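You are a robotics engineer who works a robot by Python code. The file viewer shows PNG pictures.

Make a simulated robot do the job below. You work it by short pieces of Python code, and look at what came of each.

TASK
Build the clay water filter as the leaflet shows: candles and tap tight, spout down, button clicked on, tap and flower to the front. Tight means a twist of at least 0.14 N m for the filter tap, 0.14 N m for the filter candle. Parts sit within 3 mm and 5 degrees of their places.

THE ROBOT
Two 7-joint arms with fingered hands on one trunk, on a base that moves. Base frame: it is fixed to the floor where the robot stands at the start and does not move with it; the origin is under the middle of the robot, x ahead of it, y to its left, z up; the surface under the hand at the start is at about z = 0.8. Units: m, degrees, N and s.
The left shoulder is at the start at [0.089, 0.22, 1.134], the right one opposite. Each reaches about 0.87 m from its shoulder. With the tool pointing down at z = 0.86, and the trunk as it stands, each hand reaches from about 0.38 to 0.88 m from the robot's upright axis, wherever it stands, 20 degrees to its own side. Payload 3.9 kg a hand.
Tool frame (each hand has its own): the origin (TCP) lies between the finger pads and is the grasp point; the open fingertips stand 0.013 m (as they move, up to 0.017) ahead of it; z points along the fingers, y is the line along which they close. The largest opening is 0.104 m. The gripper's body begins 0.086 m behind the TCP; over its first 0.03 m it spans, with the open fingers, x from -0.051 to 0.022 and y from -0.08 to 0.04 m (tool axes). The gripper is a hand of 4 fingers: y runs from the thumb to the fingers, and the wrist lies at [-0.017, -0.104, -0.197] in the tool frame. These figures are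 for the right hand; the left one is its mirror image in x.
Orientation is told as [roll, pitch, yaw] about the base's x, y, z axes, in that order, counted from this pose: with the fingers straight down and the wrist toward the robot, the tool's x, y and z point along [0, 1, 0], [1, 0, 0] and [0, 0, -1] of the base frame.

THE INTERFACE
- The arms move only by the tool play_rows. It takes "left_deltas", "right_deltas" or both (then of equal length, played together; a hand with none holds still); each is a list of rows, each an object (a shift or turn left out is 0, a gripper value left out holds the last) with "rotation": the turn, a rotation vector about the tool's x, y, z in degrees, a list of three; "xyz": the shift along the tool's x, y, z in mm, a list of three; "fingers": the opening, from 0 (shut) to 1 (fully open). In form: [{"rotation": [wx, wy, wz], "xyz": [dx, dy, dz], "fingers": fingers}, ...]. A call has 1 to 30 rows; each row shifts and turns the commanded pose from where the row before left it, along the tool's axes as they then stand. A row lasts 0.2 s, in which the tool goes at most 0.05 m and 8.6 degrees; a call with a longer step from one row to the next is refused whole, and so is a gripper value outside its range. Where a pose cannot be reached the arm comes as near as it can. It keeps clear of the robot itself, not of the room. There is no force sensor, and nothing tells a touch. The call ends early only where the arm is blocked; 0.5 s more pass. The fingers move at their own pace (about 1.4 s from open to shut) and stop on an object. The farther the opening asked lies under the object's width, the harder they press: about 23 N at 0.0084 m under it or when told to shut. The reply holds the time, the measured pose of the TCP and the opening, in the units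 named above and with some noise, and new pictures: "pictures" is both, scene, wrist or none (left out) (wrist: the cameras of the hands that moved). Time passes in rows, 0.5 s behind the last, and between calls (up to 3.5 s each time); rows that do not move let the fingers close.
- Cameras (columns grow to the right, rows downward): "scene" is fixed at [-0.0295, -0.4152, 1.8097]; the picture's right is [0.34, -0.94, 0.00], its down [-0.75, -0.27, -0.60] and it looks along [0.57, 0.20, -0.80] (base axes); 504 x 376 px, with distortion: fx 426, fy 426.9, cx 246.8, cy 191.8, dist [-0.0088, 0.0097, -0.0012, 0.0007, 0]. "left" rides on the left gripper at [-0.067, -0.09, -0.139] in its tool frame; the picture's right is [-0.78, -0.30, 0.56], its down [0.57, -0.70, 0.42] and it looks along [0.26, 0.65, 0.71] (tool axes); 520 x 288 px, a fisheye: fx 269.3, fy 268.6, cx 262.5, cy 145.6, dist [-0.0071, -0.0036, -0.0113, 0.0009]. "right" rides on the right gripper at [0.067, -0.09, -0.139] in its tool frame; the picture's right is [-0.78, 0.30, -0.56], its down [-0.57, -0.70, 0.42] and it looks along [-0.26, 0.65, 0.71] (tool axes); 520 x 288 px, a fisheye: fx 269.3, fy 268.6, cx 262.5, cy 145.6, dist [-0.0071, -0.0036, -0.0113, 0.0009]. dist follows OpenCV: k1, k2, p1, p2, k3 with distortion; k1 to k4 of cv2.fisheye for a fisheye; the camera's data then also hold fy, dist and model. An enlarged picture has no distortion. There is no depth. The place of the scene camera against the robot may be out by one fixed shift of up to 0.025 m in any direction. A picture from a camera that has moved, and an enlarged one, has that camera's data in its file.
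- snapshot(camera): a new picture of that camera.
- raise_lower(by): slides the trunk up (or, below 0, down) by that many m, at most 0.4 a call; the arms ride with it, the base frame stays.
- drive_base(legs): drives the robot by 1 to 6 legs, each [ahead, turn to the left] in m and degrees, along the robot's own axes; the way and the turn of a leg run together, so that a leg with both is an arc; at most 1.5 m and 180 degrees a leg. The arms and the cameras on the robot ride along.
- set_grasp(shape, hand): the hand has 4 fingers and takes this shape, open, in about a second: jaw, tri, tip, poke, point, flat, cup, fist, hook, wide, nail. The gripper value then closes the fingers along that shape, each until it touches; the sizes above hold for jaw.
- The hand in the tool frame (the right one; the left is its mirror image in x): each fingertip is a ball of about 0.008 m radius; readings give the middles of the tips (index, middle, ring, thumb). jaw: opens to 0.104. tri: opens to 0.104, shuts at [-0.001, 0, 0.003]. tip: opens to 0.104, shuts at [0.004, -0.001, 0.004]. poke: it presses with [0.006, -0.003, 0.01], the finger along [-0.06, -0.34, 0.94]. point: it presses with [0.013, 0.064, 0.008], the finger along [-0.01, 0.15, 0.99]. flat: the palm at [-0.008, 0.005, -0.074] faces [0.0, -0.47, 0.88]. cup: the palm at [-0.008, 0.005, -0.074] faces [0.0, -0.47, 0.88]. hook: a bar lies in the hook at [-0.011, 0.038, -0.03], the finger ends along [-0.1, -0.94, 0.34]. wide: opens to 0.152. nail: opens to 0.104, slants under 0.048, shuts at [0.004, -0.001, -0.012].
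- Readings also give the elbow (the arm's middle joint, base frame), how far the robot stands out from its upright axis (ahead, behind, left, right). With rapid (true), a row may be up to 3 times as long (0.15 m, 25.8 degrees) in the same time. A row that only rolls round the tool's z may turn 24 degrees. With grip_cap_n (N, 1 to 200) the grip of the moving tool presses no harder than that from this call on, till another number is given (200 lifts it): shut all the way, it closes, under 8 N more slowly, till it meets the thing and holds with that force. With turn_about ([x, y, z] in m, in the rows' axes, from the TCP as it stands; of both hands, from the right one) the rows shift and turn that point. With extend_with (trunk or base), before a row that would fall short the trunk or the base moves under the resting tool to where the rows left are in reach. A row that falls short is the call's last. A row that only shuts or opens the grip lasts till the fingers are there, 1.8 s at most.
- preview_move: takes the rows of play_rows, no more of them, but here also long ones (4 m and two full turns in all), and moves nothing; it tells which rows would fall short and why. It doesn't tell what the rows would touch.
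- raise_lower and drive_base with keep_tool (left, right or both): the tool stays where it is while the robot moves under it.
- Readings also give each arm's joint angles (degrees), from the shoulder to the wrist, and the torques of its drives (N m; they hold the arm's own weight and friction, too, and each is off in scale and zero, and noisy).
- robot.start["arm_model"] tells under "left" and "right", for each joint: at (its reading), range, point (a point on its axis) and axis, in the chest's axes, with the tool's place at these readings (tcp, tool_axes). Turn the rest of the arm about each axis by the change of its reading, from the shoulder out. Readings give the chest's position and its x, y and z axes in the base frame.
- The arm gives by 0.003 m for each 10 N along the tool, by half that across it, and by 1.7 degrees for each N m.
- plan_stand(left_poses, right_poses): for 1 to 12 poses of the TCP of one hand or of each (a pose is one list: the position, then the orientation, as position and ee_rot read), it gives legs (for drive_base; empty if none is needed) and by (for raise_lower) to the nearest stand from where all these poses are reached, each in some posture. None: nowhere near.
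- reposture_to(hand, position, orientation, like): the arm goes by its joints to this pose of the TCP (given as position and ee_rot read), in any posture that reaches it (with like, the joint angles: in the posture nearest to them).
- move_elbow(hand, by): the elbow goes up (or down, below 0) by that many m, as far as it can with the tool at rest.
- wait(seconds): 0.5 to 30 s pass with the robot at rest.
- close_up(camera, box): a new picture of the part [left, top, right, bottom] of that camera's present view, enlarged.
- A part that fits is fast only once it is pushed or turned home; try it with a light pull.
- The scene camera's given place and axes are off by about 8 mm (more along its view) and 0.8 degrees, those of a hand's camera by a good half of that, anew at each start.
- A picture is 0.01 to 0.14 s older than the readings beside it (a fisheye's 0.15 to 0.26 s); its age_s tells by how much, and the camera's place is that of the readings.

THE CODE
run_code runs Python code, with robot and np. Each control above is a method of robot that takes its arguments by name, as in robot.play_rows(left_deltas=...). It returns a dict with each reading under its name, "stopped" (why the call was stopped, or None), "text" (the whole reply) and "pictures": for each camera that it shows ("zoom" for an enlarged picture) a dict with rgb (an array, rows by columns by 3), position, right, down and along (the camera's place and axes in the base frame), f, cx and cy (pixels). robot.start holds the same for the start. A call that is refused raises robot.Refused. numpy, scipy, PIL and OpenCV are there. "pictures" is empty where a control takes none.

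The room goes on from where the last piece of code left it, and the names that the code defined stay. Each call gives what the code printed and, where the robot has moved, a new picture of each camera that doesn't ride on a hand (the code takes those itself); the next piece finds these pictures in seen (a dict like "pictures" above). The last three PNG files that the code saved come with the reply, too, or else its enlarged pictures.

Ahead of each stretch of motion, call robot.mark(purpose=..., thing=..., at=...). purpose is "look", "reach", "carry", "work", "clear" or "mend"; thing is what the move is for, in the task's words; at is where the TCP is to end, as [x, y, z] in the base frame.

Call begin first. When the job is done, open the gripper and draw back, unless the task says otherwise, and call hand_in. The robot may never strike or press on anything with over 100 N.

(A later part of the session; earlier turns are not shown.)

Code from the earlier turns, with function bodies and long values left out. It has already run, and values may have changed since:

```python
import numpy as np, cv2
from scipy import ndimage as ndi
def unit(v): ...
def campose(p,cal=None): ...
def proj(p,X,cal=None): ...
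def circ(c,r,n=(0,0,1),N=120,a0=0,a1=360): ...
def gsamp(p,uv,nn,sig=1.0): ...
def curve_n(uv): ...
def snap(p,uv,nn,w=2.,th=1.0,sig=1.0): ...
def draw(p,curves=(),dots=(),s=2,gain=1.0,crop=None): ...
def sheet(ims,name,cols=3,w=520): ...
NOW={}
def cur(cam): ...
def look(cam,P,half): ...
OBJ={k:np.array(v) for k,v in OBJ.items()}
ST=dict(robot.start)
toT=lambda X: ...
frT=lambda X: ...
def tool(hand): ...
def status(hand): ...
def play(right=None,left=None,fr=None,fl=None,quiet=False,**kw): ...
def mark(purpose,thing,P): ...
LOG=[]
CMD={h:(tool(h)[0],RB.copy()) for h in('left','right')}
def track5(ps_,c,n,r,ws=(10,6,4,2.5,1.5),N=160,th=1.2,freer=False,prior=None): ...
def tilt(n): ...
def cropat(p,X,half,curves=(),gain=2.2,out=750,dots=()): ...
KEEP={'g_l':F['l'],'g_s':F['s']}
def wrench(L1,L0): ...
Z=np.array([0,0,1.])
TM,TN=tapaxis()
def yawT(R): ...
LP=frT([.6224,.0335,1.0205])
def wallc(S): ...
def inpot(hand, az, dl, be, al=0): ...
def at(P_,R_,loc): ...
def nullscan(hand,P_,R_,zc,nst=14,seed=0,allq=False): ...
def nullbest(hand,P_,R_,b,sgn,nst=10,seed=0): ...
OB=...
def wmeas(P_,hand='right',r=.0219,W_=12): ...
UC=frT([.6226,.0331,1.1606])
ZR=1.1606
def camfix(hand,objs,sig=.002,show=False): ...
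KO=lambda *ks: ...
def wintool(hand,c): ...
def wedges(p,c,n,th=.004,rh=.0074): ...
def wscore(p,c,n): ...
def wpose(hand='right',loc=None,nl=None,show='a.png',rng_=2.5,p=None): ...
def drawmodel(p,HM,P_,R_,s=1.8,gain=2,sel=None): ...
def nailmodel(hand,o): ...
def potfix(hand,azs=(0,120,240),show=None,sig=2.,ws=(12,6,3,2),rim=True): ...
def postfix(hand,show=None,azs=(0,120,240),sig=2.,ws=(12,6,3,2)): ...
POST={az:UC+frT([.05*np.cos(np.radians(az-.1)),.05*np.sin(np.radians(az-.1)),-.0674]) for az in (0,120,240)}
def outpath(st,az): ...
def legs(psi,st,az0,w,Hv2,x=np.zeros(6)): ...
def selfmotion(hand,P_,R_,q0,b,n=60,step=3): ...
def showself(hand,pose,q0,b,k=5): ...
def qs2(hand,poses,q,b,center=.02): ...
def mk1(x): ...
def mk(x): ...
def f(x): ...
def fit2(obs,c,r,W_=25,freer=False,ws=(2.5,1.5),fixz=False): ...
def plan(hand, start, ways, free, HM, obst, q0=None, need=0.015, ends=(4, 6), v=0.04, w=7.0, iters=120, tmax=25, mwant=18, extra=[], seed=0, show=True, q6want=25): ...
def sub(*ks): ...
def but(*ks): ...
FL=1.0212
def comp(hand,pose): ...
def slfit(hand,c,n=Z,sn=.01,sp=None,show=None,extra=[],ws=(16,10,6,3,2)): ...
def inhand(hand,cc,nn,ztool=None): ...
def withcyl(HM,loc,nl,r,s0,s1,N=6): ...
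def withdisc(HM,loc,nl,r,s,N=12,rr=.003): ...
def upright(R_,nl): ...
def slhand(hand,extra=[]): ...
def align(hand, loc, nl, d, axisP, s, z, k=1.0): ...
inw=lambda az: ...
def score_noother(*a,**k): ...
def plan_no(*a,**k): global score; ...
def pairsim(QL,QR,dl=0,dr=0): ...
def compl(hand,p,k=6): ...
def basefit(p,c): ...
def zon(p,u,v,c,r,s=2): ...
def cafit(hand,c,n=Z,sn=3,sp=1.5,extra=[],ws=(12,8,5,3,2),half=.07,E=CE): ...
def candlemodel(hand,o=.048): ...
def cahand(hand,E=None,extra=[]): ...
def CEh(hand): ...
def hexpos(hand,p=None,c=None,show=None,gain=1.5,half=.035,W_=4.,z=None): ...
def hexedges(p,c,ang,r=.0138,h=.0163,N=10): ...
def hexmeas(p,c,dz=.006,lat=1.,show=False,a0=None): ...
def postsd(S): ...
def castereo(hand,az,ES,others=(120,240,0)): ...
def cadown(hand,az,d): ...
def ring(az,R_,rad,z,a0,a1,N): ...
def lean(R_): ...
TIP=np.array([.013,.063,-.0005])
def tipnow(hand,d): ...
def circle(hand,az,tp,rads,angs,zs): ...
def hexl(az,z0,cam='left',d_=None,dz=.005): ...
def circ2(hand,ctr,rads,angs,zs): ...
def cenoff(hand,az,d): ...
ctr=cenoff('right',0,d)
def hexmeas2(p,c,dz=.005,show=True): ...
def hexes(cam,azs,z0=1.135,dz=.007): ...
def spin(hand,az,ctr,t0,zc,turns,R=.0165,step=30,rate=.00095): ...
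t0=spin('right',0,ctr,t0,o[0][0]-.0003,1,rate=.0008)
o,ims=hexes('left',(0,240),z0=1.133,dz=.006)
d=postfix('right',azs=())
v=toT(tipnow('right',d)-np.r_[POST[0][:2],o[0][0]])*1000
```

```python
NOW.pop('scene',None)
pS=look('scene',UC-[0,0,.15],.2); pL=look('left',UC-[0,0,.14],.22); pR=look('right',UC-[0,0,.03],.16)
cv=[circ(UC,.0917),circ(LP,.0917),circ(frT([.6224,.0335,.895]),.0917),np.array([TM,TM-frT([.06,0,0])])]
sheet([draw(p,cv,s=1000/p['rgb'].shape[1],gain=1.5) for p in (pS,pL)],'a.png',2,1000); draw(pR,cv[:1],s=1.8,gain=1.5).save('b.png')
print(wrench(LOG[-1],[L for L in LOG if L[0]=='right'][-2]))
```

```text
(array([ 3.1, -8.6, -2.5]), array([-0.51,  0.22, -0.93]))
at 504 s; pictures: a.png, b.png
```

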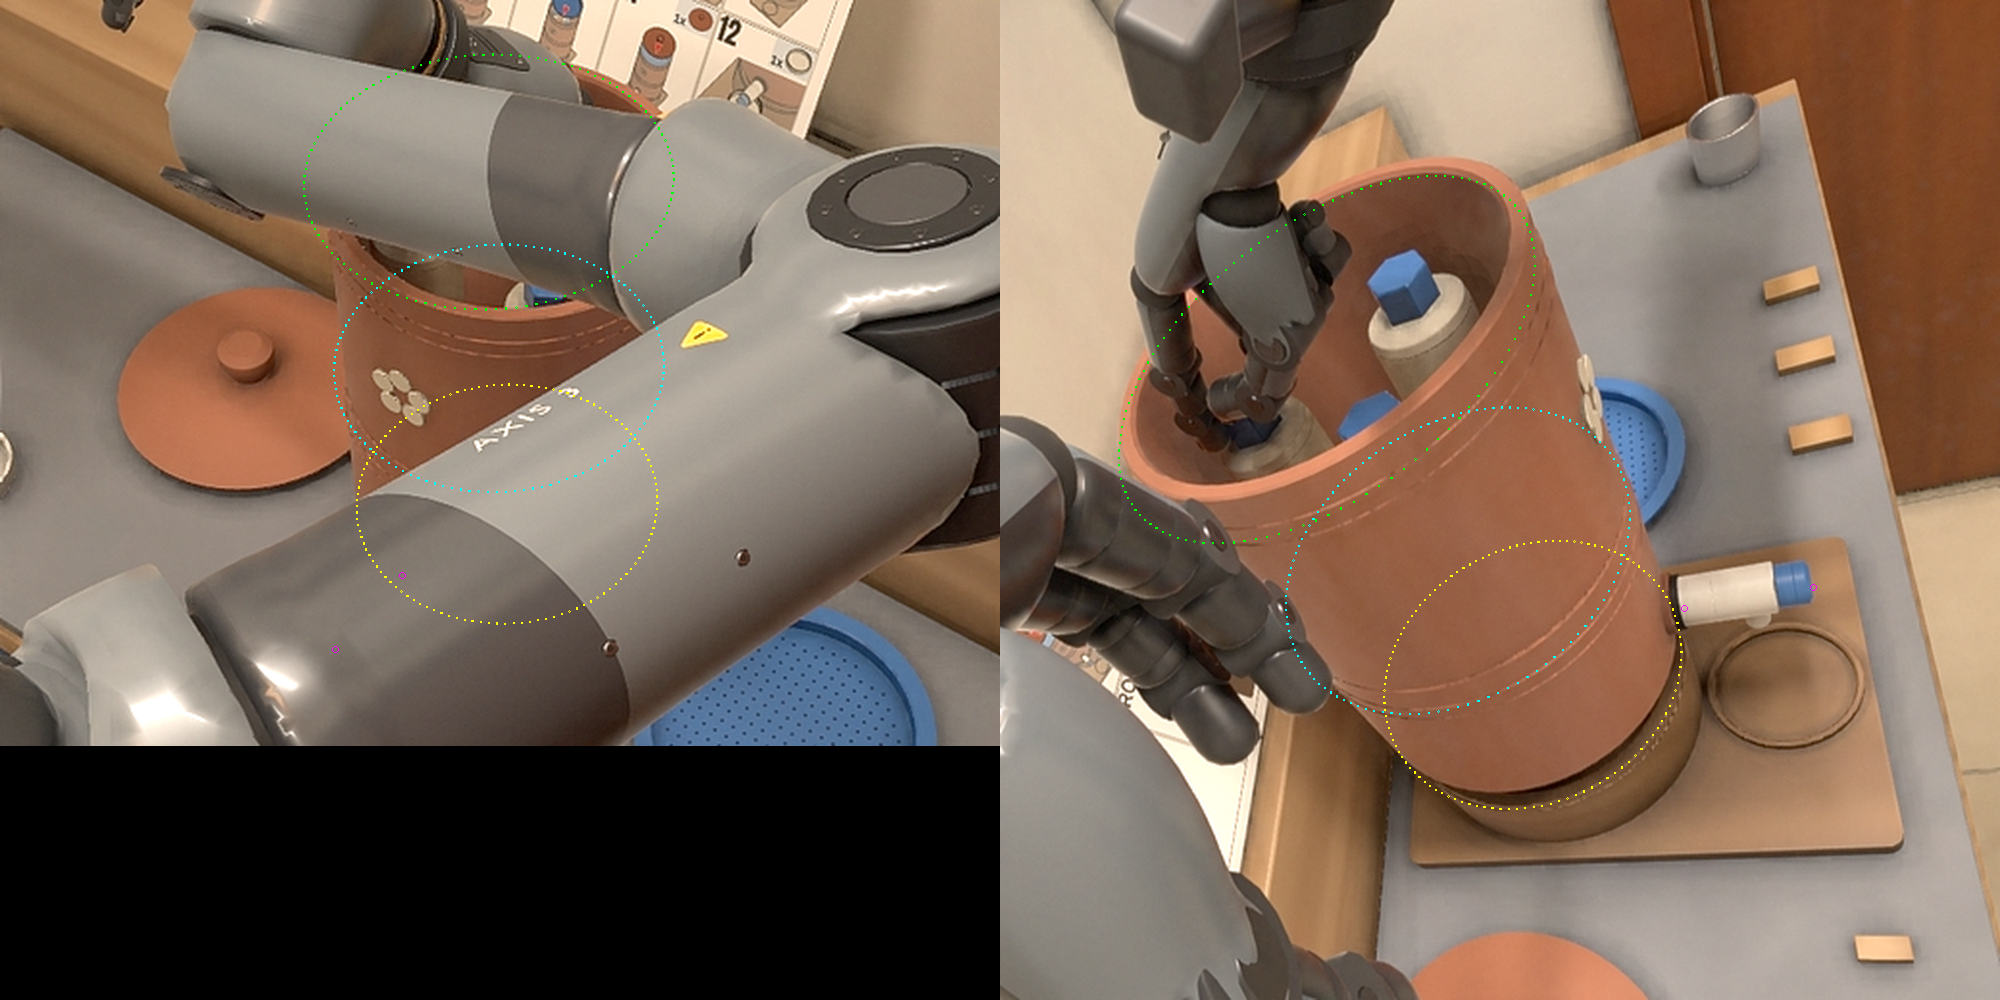

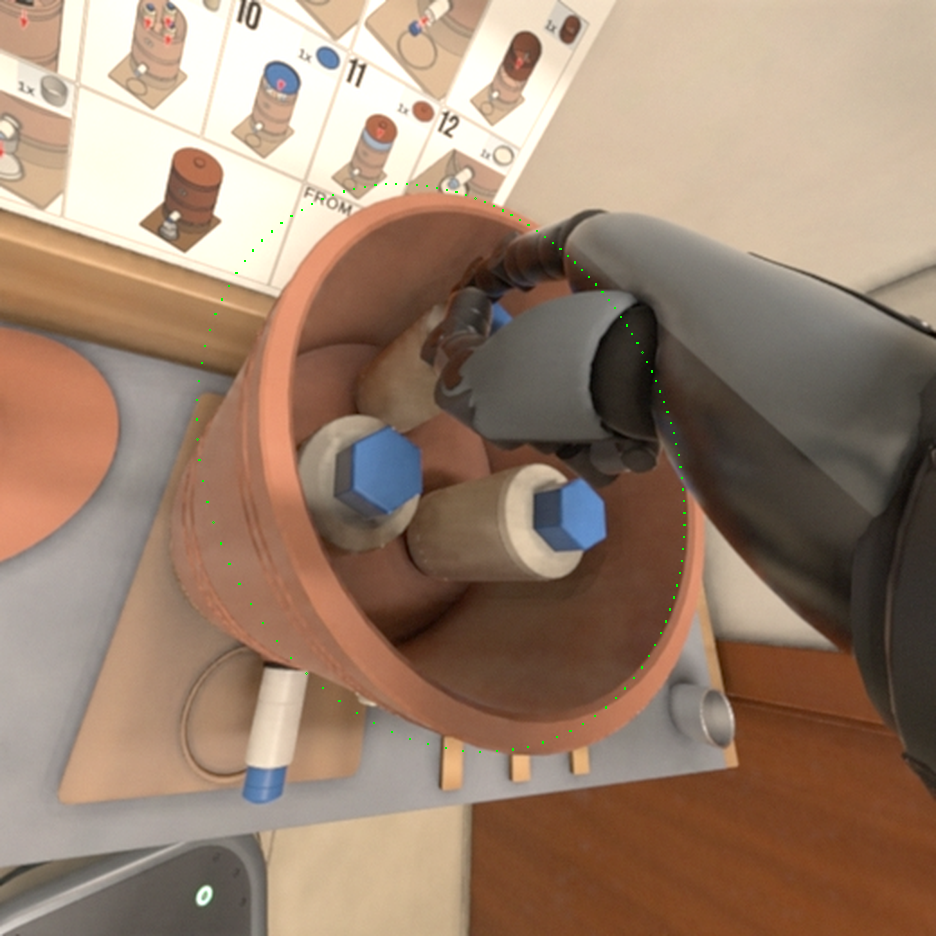

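```python
c_=UC+frT([0,-.014,.004]); n_=unit(frT([0,-.05,1]))
cT,nT,rr,e,ol=track5([look('left',UC,.14),look('right',UC,.14)],c_,n_,.0917,ws=(14,9,5,3,1.5)); print('rim',toT(cT),tilt(nT),e)
P_,R_=tool('right'); tp=P_+R_@TIP; hx=cT+frT([.05,0,0])-nT*.028; print('tip - hex',np.round(toT(tp-hx)*1000,1))
mark('mend','filter candle',CMD['right'][0]+frT([0,.028,0]))
st=CMD['right']; v=toT(tp-hx); azt=np.degrees(np.arctan2(v[1],v[0])); print(azt)
goal=ctr+frT([.0185*np.cos(np.radians(azt)),.0185*np.sin(np.radians(azt)),1.1275]); print(np.round(toT(goal-st[0])*1000,1))
pth=[(st[0]+(goal-st[0])*k,st[1]) for k in np.cumsum([.1,.14,.12,.1,.09,.09,.08,.08,.07,.07,.06])]
r=play(right=pth,settle=3)
cT,nT,rr,e,ol=track5([look('left',UC,.14),look('right',UC,.14)],UC,Z,.0917,ws=(14,9,5,3,1.5)); print('rim',toT(cT),tilt(nT),e)
NOW.pop('scene',None); pL=look('left',UC-[0,0,.14],.22); draw(pL,cv,s=1.9,gain=1.5).save('a.png')
```

```text
rim [0.6214 0.0202 1.1609] [ 1.37 -4.67] 0.45816320175842373
tip - hex [13.7 10.2 -3.4]
36.61699516294712
[ 1.3 20.5  0.1]
right t 507.3 T [0.624  0.0528 1.1299] err(mm,T) [-0.8 -3.1  1.7] rot(T) [-0.32 -0.07  0.36] open 0.0 
   q [79.6, 51.2, -89.2, 106.1, 52.6, -80.2, 114.6] tau [14.37, 6.19, 8.21, -1.53, -1.02, -0.78, 0.18] elbow [ 0.42 -0.27  1.41] chest 1.3989
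rim [0.6224 0.0326 1.1587] [ 3.65 -3.97] 0.5691158331659458
at 508 s; pictures: scene, a.png
```

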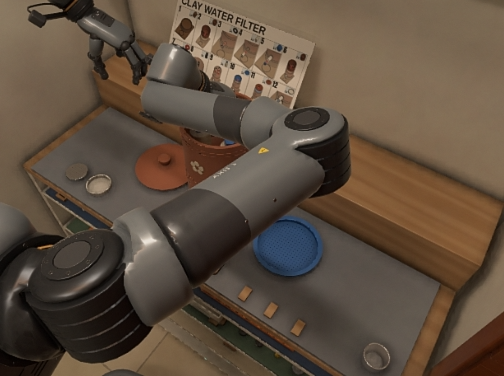

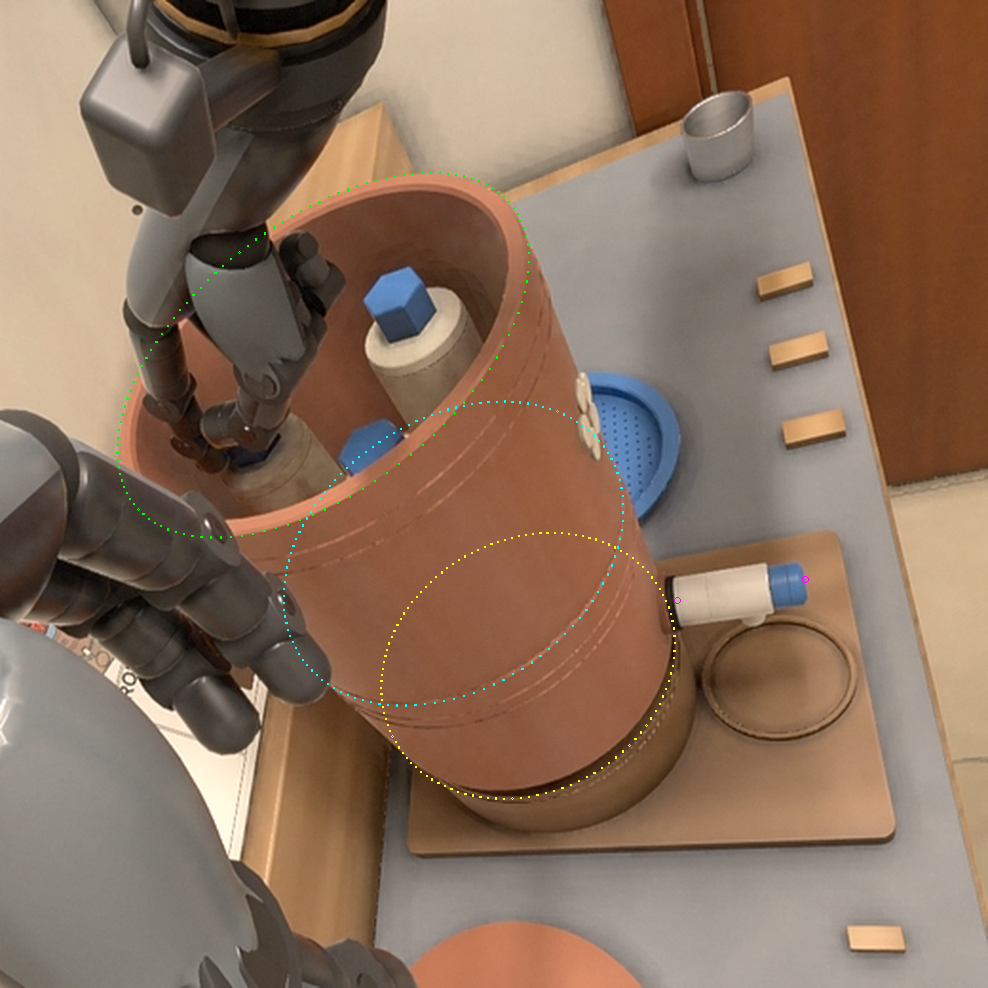

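```python
import inspect
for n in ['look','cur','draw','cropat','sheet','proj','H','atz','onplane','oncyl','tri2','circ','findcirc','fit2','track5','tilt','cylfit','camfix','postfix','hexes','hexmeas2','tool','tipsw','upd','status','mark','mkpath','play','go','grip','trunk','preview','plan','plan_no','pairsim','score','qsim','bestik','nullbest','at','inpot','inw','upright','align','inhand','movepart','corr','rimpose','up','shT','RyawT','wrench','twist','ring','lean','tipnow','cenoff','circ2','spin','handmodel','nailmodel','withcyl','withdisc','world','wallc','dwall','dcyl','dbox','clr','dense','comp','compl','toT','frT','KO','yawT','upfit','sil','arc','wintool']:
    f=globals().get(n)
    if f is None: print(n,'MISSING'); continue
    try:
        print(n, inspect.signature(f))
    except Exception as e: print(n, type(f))
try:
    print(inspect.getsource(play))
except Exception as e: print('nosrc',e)
status()
```

```text
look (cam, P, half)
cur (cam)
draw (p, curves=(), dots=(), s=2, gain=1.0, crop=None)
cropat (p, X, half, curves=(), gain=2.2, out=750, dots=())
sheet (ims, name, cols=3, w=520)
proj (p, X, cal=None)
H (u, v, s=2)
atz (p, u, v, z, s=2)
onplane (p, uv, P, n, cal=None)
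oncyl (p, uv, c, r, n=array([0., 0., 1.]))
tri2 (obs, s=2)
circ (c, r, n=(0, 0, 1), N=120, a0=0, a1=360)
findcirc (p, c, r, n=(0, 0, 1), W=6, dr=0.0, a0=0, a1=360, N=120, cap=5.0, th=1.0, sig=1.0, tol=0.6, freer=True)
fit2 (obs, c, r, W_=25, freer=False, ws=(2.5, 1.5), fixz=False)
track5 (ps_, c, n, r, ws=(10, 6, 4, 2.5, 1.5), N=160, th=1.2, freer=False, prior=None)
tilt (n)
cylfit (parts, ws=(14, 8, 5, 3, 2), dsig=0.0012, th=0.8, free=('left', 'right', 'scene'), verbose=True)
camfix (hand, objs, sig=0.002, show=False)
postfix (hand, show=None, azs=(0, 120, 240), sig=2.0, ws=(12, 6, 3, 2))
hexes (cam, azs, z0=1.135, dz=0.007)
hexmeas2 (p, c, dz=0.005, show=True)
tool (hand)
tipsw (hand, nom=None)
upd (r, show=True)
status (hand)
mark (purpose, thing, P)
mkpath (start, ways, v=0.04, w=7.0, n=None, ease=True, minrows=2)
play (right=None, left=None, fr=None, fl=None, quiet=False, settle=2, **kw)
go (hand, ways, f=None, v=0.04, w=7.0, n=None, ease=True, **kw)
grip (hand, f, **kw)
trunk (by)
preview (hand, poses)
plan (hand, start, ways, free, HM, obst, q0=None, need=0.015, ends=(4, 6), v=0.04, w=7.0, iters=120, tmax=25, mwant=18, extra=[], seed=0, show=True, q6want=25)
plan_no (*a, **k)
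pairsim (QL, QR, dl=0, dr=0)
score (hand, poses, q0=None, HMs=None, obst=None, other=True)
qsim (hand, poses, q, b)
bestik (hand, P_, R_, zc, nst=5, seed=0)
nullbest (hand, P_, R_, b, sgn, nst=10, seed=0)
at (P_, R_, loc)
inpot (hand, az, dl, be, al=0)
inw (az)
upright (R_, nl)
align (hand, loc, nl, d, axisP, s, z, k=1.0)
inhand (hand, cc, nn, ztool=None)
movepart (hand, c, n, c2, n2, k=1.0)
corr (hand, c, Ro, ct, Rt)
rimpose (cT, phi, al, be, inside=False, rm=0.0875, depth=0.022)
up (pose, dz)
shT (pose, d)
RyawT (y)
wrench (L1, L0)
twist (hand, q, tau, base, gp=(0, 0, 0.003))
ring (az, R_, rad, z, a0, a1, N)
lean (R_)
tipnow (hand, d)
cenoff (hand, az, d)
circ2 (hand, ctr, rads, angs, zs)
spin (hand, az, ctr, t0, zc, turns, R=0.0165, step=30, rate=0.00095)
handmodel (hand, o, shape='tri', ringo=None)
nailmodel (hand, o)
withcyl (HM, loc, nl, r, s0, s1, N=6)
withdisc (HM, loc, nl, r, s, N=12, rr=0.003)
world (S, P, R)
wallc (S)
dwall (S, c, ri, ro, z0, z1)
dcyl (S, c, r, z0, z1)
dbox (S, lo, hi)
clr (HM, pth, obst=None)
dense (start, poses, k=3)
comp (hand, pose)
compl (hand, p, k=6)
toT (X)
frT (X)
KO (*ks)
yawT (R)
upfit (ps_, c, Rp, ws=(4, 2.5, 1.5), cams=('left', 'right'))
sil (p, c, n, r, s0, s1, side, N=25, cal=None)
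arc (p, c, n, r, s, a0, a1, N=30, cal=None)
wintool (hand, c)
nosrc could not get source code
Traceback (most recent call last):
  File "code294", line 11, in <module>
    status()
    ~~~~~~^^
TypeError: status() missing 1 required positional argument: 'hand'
at 508 s; pictures: none, as the robot has not moved
```

```python
status('right'); status('left')
print(type(CMD), {k:(v[0],) for k,v in CMD.items()})
print(type(ST), ST.keys())
print(type(LOG[-1]), len(LOG[-1]), [type(x) for x in LOG[-1]])
print('UC',UC,'ZR',ZR,'LP',LP,'POST',POST,'FL',FL,'ctr',ctr)
print(OB.keys() if isinstance(OB,dict) else type(OB))
NOW.clear()
from PIL import Image
pl=cur('left'); pr=cur('right'); ps=cur('scene')
ims=[Image.fromarray(p['rgb']) for p in (pl,pr,ps)]
W=Image.new('RGB',(1040,288*2+376*2//2))
W.paste(ims[0].resize((1040,576)),(0,0)); W.paste(ims[1],(0,576)); W.paste(ims[2],(520,576)); W.save('v.png')
import dis
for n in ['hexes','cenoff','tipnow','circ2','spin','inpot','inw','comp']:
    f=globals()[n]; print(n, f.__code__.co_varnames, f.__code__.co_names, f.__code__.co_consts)
```

```text
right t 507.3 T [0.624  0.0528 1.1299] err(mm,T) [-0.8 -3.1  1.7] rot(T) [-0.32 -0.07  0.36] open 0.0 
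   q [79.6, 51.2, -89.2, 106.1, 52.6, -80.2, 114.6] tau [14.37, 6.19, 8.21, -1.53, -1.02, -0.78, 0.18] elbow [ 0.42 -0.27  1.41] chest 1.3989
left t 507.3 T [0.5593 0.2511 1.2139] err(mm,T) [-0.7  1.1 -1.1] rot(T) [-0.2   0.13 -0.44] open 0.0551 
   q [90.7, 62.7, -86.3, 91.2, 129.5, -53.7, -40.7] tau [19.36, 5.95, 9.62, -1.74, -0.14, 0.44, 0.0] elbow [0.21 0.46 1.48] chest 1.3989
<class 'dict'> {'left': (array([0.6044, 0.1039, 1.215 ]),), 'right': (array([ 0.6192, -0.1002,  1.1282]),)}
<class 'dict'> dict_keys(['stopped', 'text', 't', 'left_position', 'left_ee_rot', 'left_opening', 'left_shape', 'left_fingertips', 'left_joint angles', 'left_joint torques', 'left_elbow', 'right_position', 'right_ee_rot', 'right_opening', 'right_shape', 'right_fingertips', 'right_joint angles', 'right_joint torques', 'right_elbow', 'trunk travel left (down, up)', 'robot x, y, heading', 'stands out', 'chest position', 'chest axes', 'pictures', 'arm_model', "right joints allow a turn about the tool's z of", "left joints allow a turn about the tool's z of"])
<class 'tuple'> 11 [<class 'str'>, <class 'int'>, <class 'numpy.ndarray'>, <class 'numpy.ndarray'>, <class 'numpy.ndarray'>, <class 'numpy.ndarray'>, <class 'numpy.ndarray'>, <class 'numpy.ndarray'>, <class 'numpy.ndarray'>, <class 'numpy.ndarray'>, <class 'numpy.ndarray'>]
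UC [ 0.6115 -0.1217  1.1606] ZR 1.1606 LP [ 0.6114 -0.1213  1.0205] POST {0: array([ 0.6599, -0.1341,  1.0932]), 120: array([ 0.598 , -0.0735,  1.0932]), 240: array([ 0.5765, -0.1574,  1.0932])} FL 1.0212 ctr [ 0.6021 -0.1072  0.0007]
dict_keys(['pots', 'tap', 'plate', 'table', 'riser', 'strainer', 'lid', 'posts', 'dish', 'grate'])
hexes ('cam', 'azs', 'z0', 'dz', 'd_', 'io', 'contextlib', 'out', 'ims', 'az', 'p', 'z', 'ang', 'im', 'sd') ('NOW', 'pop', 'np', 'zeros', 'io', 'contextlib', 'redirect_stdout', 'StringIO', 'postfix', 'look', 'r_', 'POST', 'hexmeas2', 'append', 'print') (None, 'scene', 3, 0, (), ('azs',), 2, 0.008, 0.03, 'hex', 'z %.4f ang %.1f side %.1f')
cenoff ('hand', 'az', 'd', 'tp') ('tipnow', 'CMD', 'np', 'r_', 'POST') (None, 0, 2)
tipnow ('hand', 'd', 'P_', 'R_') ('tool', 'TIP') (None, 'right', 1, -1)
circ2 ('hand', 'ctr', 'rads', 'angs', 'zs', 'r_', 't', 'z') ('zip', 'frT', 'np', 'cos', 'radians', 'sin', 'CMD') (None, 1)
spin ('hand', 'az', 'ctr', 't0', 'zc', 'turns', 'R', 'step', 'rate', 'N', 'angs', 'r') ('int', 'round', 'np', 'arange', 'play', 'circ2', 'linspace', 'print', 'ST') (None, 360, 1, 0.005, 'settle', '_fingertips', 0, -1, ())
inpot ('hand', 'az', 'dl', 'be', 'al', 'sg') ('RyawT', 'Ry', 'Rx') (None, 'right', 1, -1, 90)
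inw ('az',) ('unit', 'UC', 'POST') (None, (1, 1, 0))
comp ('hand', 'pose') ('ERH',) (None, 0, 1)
at 508 s; pictures: v.png
```

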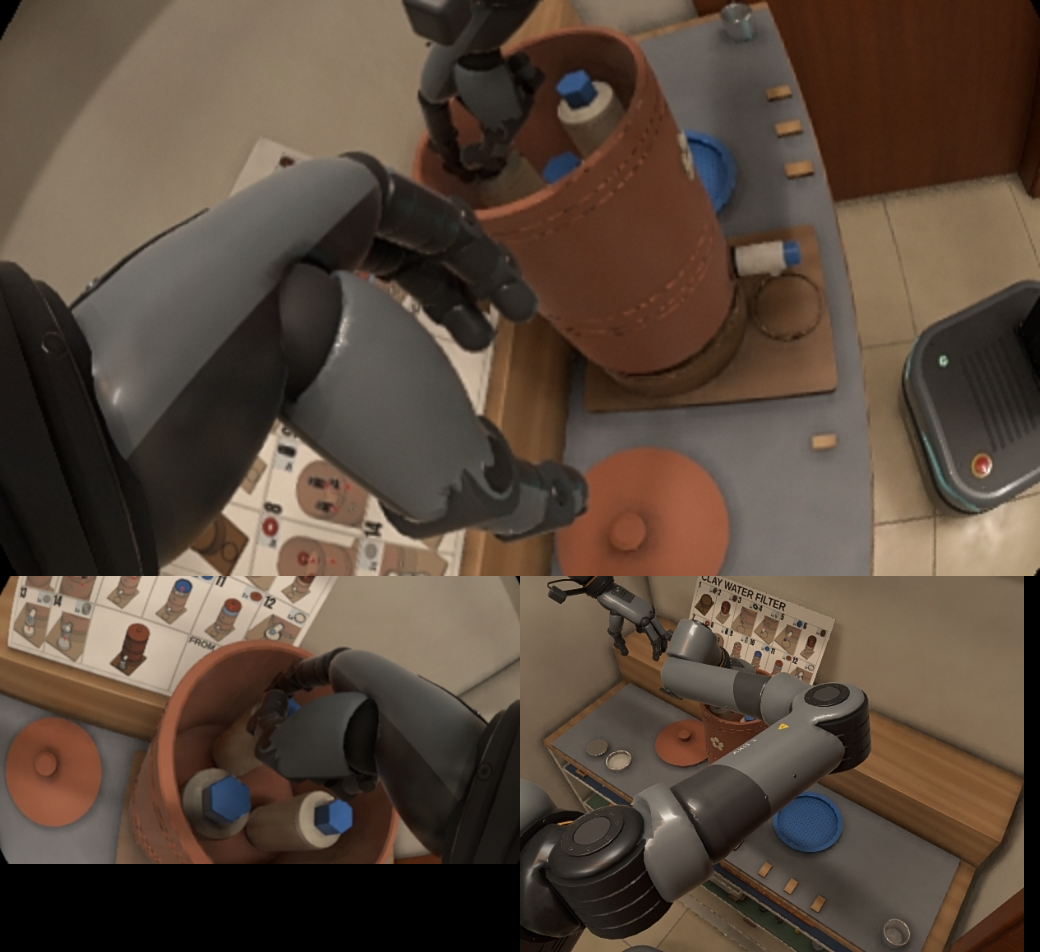

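```python
P0,R0=CMD['right']
off=frT([np.cos(np.radians(37)),np.sin(np.radians(37)),0])*0.004
ways=[(P0+off,R0),(P0+off+np.array([0,0,0.02]),R0)]
print(toT(tipnow('right',np.zeros(3))), toT(POST[0]))
L0=LOG[-1]
mark('mend','fingertip off the far candle',ways[-1][0])
poses=[(P0+off*0.5,R0),(P0+off,R0),(P0+off+np.array([0,0,0.006]),R0),(P0+off+np.array([0,0,0.02]),R0),(P0+off*0.5+np.array([0,0,0.04]),R0),(P0+np.array([0,0,0.055]),R0),(P0+np.array([0,0,0.06]),R0)]
play(right=poses)
NOW.clear()
pl=cur('left'); pr=cur('right'); ps=cur('scene')
ims=[Image.fromarray(p['rgb']) for p in (pl,pr,ps)]
W=Image.new('RGB',(1040,288*4))
W.paste(ims[0].resize((1040,576)),(0,0)); W.paste(ims[1].resize((1040,576)),(0,576)); W.save('v.png')
```

```text
[0.6875 0.0438 1.1269] [0.6726 0.033  1.0932]
right t 509.7 T [0.6228 0.0546 1.1885] err(mm,T) [-2.  -1.3  0.3] rot(T) [-0.2  -0.04  0.18] open 0.0963 
   q [84.9, 54.2, -85.8, 108.7, 59.3, -84.3, 111.9] tau [16.06, 4.3, 8.56, -1.75, -1.32, -0.24, 0.05] elbow [ 0.42 -0.27  1.44] chest 1.3962
at 510 s; pictures: scene, v.png
```

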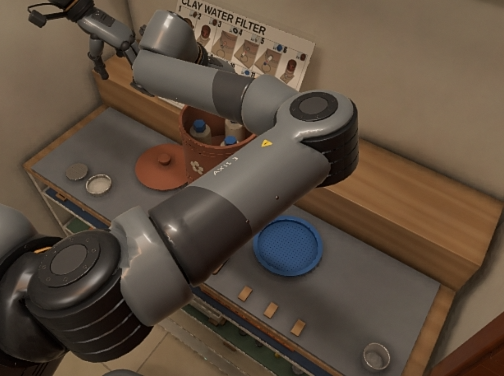

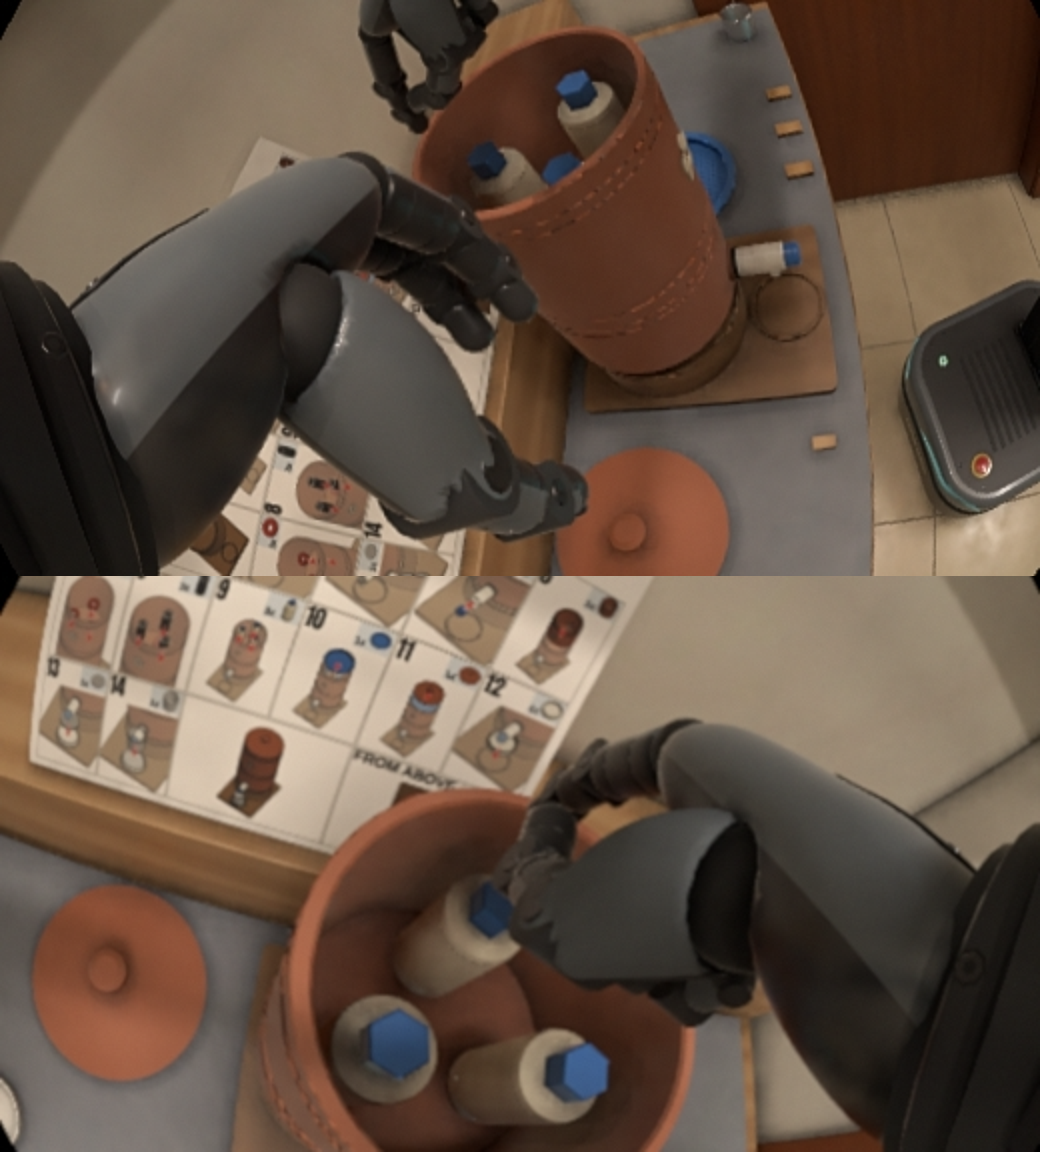

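```python
dL=camfix('left',KO('lid','ring'))
dR=camfix('right',KO('lid'))
print(dL,dR)
d1=postfix('left',azs=()); d2=postfix('right',azs=())
print(toT(d1),toT(d2))
SC=OBJ['stand_o'][:3]
pL=look('left',np.r_[UC[:2],1.02],0.2)
cv=[circ(UC,0.092),circ(UC,0.0836),circ(LP,0.0917),circ(SC,0.0886),circ(OBJ['ring'][:3],0.0411)]
a=draw(pL,cv,s=2,gain=1.8); b=draw(pL,(),s=2,gain=1.8)
print(a.size)
W=Image.new('RGB',(a.width,a.height*2)); W.paste(a,(0,0)); W.paste(b,(0,a.height)); W.save('v.png')
```

```text
world seen shifted by (T mm) [-1.2 -0.4  4. ] +- [0.2 0.2 0.6] [(67, [-0.9, -0.1]), (76, [-0.9, -2.8])]
world seen shifted by (T mm) [-0.7  2.  -0.3] +- [0.2 0.2 0.7] [(120, [-0.7, 1.9])]
[-0.0013 -0.0001  0.004 ] [-0.0002  0.0021 -0.0003]
pot seen shifted by (T mm) [ 0.6 -1.1 -1.5] [(167, 0.08)]
pot seen shifted by (T mm) [ 0.1  0.2 -1.4] [(150, 0.07)]
[ 0.0006 -0.0011 -0.0015] [ 0.0001  0.0002 -0.0014]
(1040, 1040)
at 510 s; pictures: none, as the robot has not moved
```

View /workdir/runs/start0/v.png

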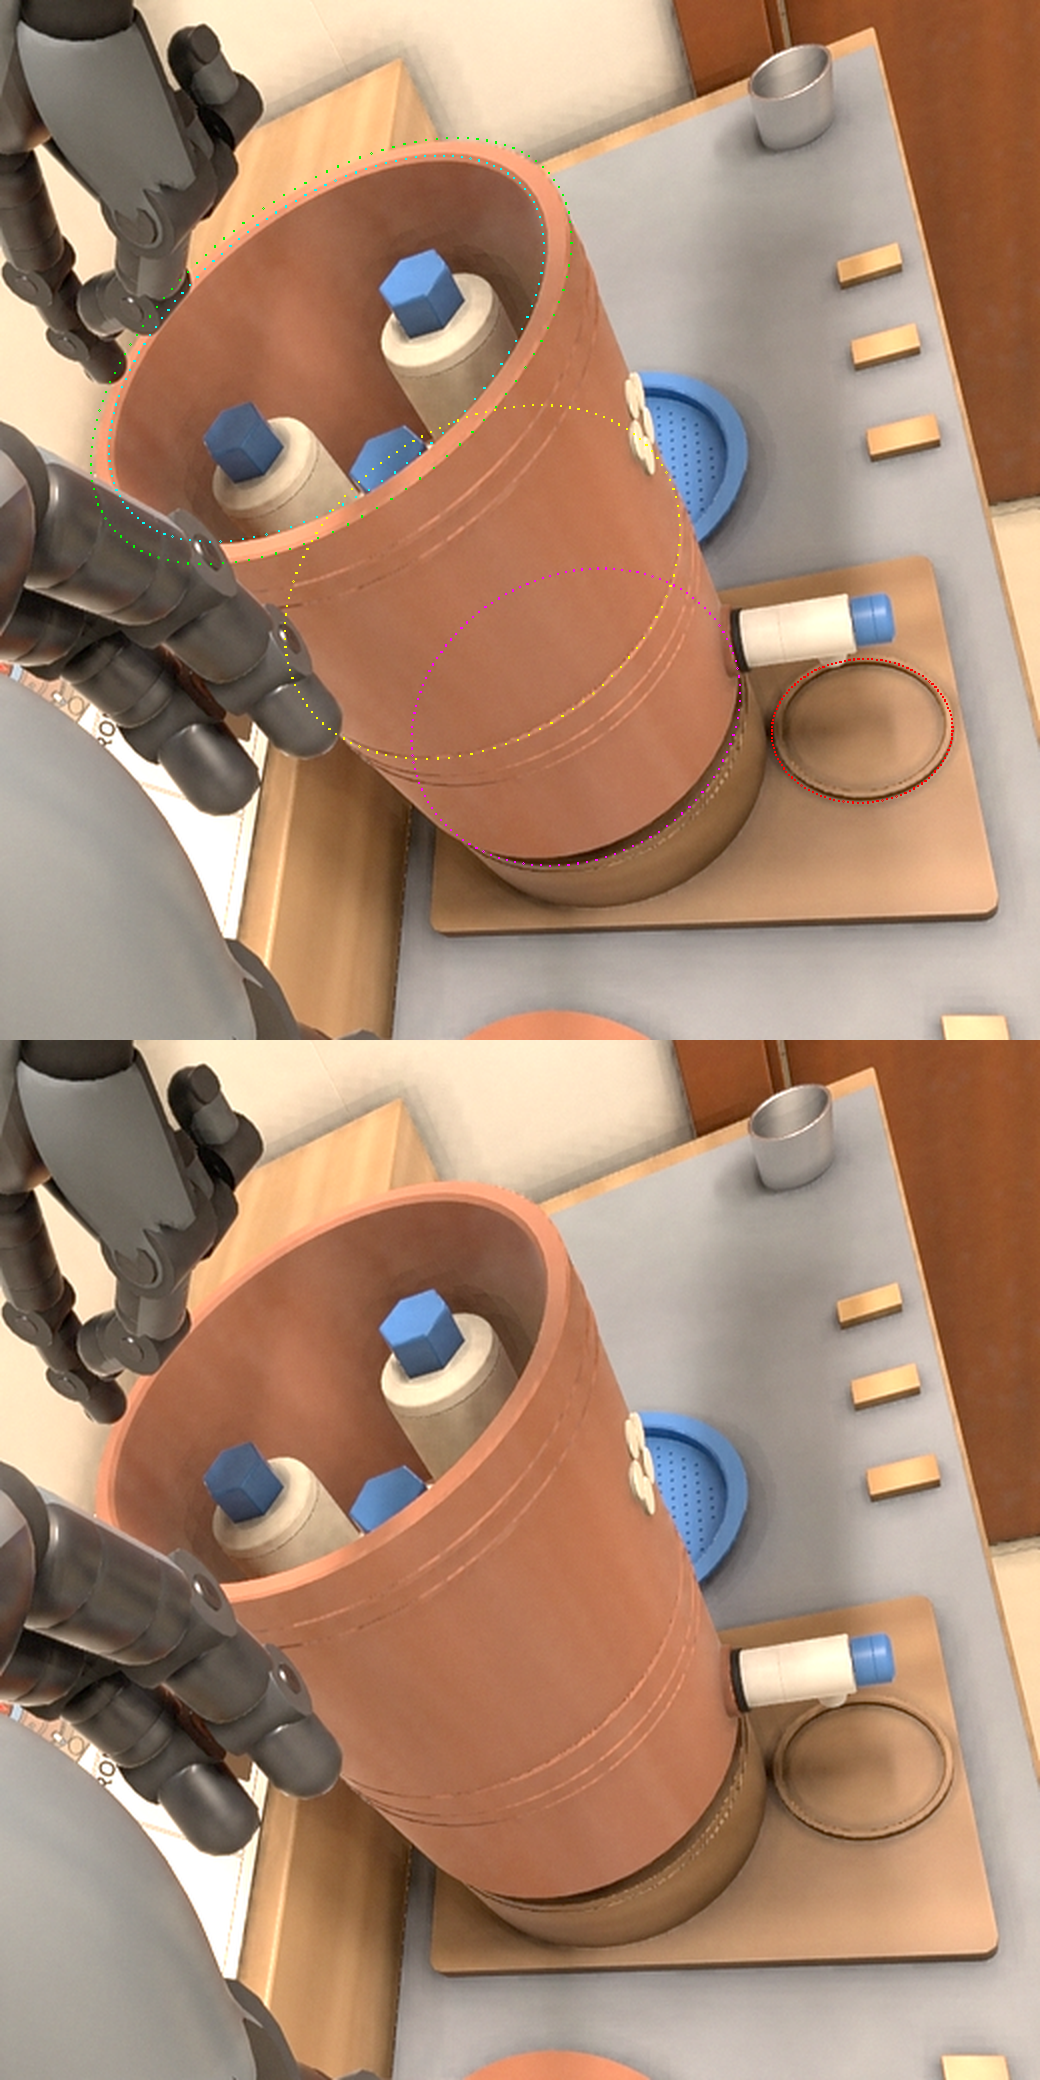

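```python
print(list(KEEP.keys()))
o,ims=hexes('left',(0,240))
o2,ims2=hexes('right',(0,120,240))
sheet(ims+ims2,'v.png',cols=3,w=400)
print(o,o2)
```

```text
['g_l', 'g_s', 'g2_l', 'g2_s', 'tap_r', 'st_l', 'st_s', 'tap_r2', 'w1_r', 'w2_r', 'w3_r', 'cC_r', 'up_l', 'up_s', 'dish_l', 'dish_s', 'grate_l', 'grate_s', 'slA_l', 'slA_s', 'posts_l', 'fl_s', 'upb_r', 'lp_s', 'lp_r', 'uc_s', 'uc_l', 'in1', 'sC_s2', 'sB_s2', 'sA_s2', 'cC_r2', 'cAB_s', 'h120a']
left hex 0 z 1.1336 ang 5.0 side -0.5
left hex 240 z 1.1377 ang 59.2 side -0.6
right hex 0 z 1.1339 ang 1.1 side -0.1
right hex 120 z 1.1396 ang 9.8 side 0.7
right hex 240 z 1.1383 ang 58.6 side -0.6
{0: (np.float64(1.1335962475606007), np.float64(4.956809200145739)), 240: (np.float64(1.137708148180092), np.float64(59.19485227388821))} {0: (np.float64(1.1338988033215769), np.float64(1.063498237786956)), 120: (np.float64(1.1396370541350331), np.float64(9.775212947686672)), 240: (np.float64(1.1382761808546125), np.float64(58.59148817648887))}
at 510 s; pictures: v.png
```

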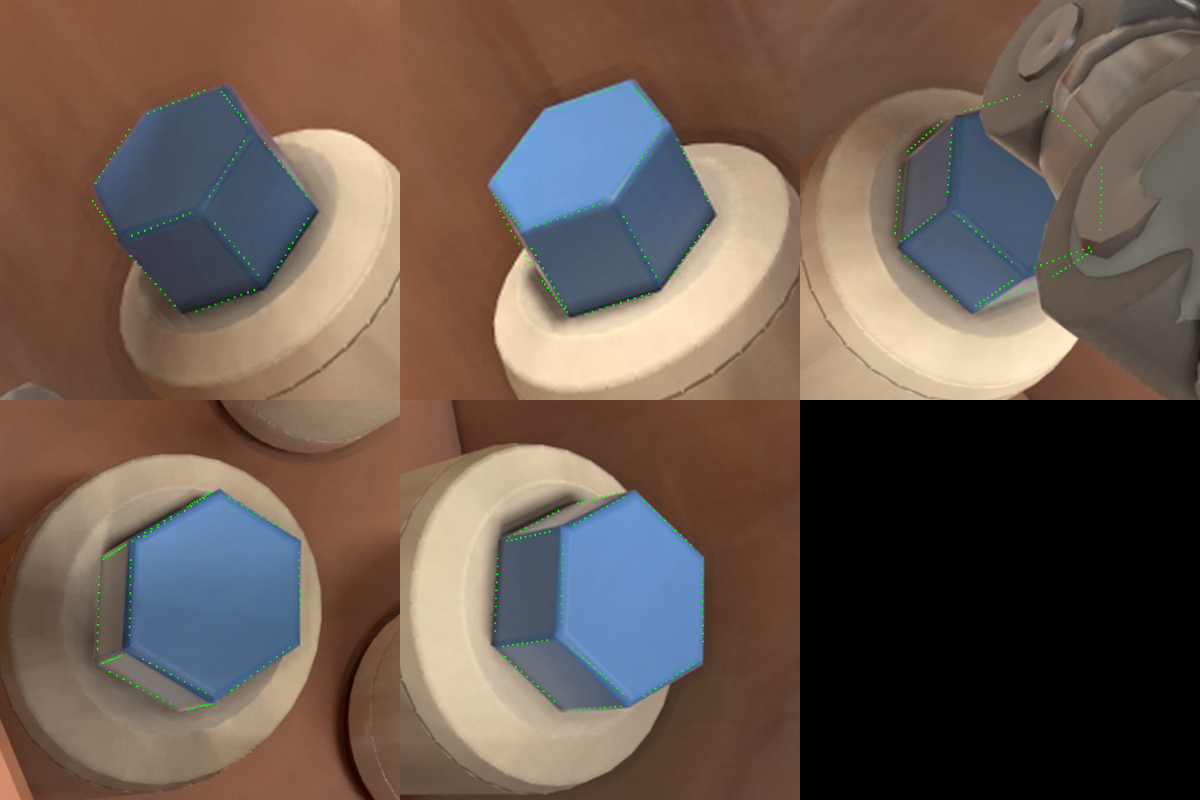

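```python
from scipy.ndimage import map_coordinates, gaussian_filter
from scipy.optimize import least_squares
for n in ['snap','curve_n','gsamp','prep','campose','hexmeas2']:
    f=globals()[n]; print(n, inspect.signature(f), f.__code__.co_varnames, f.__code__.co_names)
def blue(p):
    a=p['rgb'].astype(float)
    return gaussian_filter((a[...,2]-a[...,0])/(a.sum(-1)+30),1.2)
def hexpts(c,ang,r=0.0138,h=0.017):
    t=np.radians(ang+60*np.arange(6))
    top=np.array([c+frT([r*np.cos(x),r*np.sin(x),0]) for x in t])
    return top, top-np.array([0,0,h])
from scipy.spatial import ConvexHull
def hexsil(p,c,ang,d,r=0.0138,h=0.017):
    tp,bt=hexpts(c+d,ang,r,h); uv=proj(p,np.vstack([tp,bt])); hh=ConvexHull(uv)
    return uv[hh.vertices]
import cv2
def bluecont(p,th=-0.02):
    b=blue(p); m=(b>th).astype(np.uint8)
    cs,_=cv2.findContours(cv2.resize(b,None,fx=2,fy=2,interpolation=cv2.INTER_CUBIC).__gt__(th).astype(np.uint8),cv2.RETR_EXTERNAL,cv2.CHAIN_APPROX_NONE)
    c=max(cs,key=cv2.contourArea)[:,0,:].astype(float)
    return (c+0.5)/2-0.5
V={}
for cam,azs in (('left',(0,240)),('right',(0,120,240))):
    for az in azs:
        V[cam,az]=look(cam,np.r_[POST[az][:2],1.128],0.03)
ims=[]
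for k,p in V.items():
    b=blue(p); ims.append(Image.fromarray(np.clip(128+b*600,0,255).astype(np.uint8)).convert('RGB'))
sheet(ims,'v.png',cols=3,w=400)
```

```text
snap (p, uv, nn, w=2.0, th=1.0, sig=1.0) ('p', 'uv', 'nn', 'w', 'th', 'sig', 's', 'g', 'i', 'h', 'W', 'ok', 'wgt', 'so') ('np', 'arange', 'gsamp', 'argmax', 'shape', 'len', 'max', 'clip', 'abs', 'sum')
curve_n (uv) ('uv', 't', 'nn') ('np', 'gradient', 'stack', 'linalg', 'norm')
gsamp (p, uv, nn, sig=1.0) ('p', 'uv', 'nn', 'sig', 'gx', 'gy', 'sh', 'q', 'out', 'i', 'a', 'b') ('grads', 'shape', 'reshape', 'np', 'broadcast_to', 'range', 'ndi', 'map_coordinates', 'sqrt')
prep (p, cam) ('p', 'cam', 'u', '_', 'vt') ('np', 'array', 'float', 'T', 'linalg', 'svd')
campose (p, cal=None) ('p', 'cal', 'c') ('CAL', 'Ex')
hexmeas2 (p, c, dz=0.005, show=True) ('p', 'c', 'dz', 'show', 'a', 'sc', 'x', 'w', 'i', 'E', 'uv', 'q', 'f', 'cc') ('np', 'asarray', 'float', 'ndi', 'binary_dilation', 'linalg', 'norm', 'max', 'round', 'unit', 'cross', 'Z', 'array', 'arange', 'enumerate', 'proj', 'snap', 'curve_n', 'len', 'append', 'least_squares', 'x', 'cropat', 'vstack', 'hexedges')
at 510 s; pictures: v.png
```

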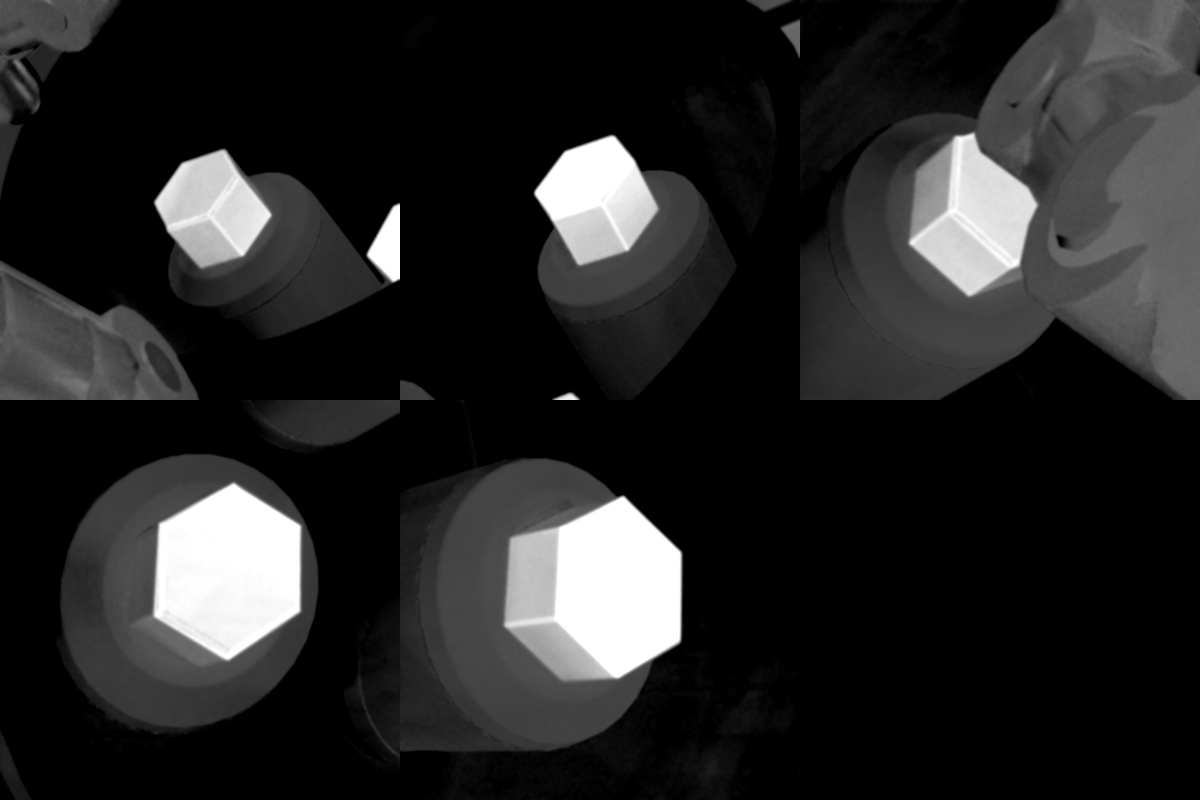

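```python
def hexE(p,c,ang,r=0.0138,h=0.017,n=10):
    o=campose(p)[0]; tp,bt=hexpts(c,ang,r,h); E=[]; s=np.linspace(0.15,0.85,n)[:,None]
    fv=[]
    for i in range(6):
        m=(tp[i]+tp[(i+1)%6])/2; nn=m-c; nn/=np.linalg.norm(nn); v=o-m; fv.append(nn@v/np.linalg.norm(v))
    for i in range(6):
        j=(i+1)%6
        E.append((('t',i),tp[i]+s*(tp[j]-tp[i])))
        if fv[i]>0.25: E.append((('b',i),bt[i]+s*(bt[j]-bt[i])))
        if max(fv[i],fv[i-1])>0.25 and not (0<min(fv[i],fv[i-1])<0.15): E.append((('v',i),tp[i]+s*(bt[i]-tp[i])))
    return E
def edgept(c,ang,key,n=10,r=0.0138,h=0.017):
    tp,bt=hexpts(c,ang,r,h); s=np.linspace(0.15,0.85,n)[:,None]; k,i=key; j=(i+1)%6
    return {'t':tp[i]+s*(tp[j]-tp[i]),'b':bt[i]+s*(bt[j]-bt[i]),'v':tp[i]+s*(bt[i]-tp[i])}[k]
def hexjoint(views,c0,a0,D,ws=(12,7,4,2.5),fixxy=False,r=0.0138):
    x=np.r_[0,0,0,a0]
    for w in ws:
        ob=[]
        for cam,p in views:
            c=c0+x[:3]/1e3+D[cam]
            bm=ndi.binary_dilation(blue(p)>0.0,iterations=int(w)+2)
            for key,X in hexE(p,c,x[3],r):
                uv=proj(p,X); nn=curve_n(uv)
                res=snap(p,uv,nn,w,1.0)
                ob.append((cam,p,key,uv,nn,res))
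        break
    return ob
ob=hexjoint([('left',V['left',0])],np.r_[POST[0][:2],1.1335],5,{'left':d1})
print(ob[0][-1])
```

```text
[[203.4437 270.9655]
 [204.8519 273.5986]
 [206.3451 276.1865]
 [207.735  278.8581]
 [209.0727 281.5783]
 [210.4378 284.293 ]
 [211.9046 286.9516]
 [213.3121 289.6639]
 [214.6067 292.4667]
 [215.7147 295.4104]]
at 510 s; pictures: none, as the robot has not moved
```

```python
def hexjoint(views,c0,a0,D,ws=(12,7,4,2.5),fixxy=False,r=0.0138,skip={}):
    x=np.r_[0.,0,0,a0]
    for w in ws:
        ob=[]
        for cam,p in views:
            c=c0+x[:3]/1e3+D[cam]
            for key,X in hexE(p,c,x[3],r):
                if skip.get(cam) is not None and skip[cam](proj(p,X)): continue
                uv=proj(p,X); nn=curve_n(uv)
                s=np.arange(-w,w+.01,0.25)
                g=np.array([gsamp(p,uv+t*nn,nn) for t in s])
                i=g.argmax(0); ok=(i>0)&(i<len(s)-1)&(g.max(0)>0.6)
                if ok.sum()<4: continue
                ob.append((cam,p,key,uv+s[i][:,None]*nn,nn,ok))
        def f(y):
            R=[(((proj(p,edgept(c0+y[:3]/1e3+D[cam],y[3],key,r=r))-q)*nn).sum(1))[ok] for cam,p,key,q,nn,ok in ob]
            return np.concatenate(R+[y[:2]*(30 if fixxy else 0.2)])
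        s_=least_squares(f,x,loss='soft_l1',f_scale=1.0); x=s_.x
    c=c0+x[:3]/1e3
    ims=[cropat(p,c+D[cam]-[0,0,.006],0.028,[np.vstack([X for k,X in hexE(p,c+D[cam],x[3],r)])]) for cam,p in views]
    return c,x[3],np.median(abs(s_.fun)),ims
D={'left':d1,'right':d2}
IM=[]
sk={'right':lambda uv: (uv[:,0].mean()>215 and uv[:,1].mean()<330 and (uv[:,1].mean()-175)<(uv[:,0].mean()-200)*1.0+60)}
for az,z,a in ((0,1.1335,4),(240,1.138,59)):
    c,a_,m,ims=hexjoint([('left',V['left',az]),('right',V['right',az])],np.r_[POST[az][:2],z],a,D,skip=sk if az==0 else {})
    e=toT(c-UC); print(az,toT(c).round(4),'ang %.1f'%a_,'res',round(m,2),'r %.4f az %.1f'%(np.hypot(*e[:2]),np.degrees(np.arctan2(e[1],e[0]))%360),'old az %.1f'%(np.degrees(np.arctan2(*toT(POST[az]-UC)[[1,0]]))%360)); IM+=ims
c,a_,m,ims=hexjoint([('right',V['right',120])],np.r_[POST[120][:2],1.139],9.8,D)
e=toT(c-UC); print(120,toT(c).round(4),'ang %.1f'%a_,'res',round(m,2),'r %.4f az %.1f'%(np.hypot(*e[:2]),np.degrees(np.arctan2(e[1],e[0]))%360)); IM+=ims
sheet(IM,'v.png',cols=3,w=400)
```

```text
0 [0.672  0.0322 1.1334] ang -2.5 res 0.84 r 0.0495 az 359.0 old az 359.9
240 [ 0.5968 -0.0103  1.1382] ang 58.0 res 0.53 r 0.0505 az 239.3 old az 239.9
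120 [0.598  0.0775 1.1407] ang 7.3 res 0.23 r 0.0507 az 119.0
at 510 s; pictures: v.png
```

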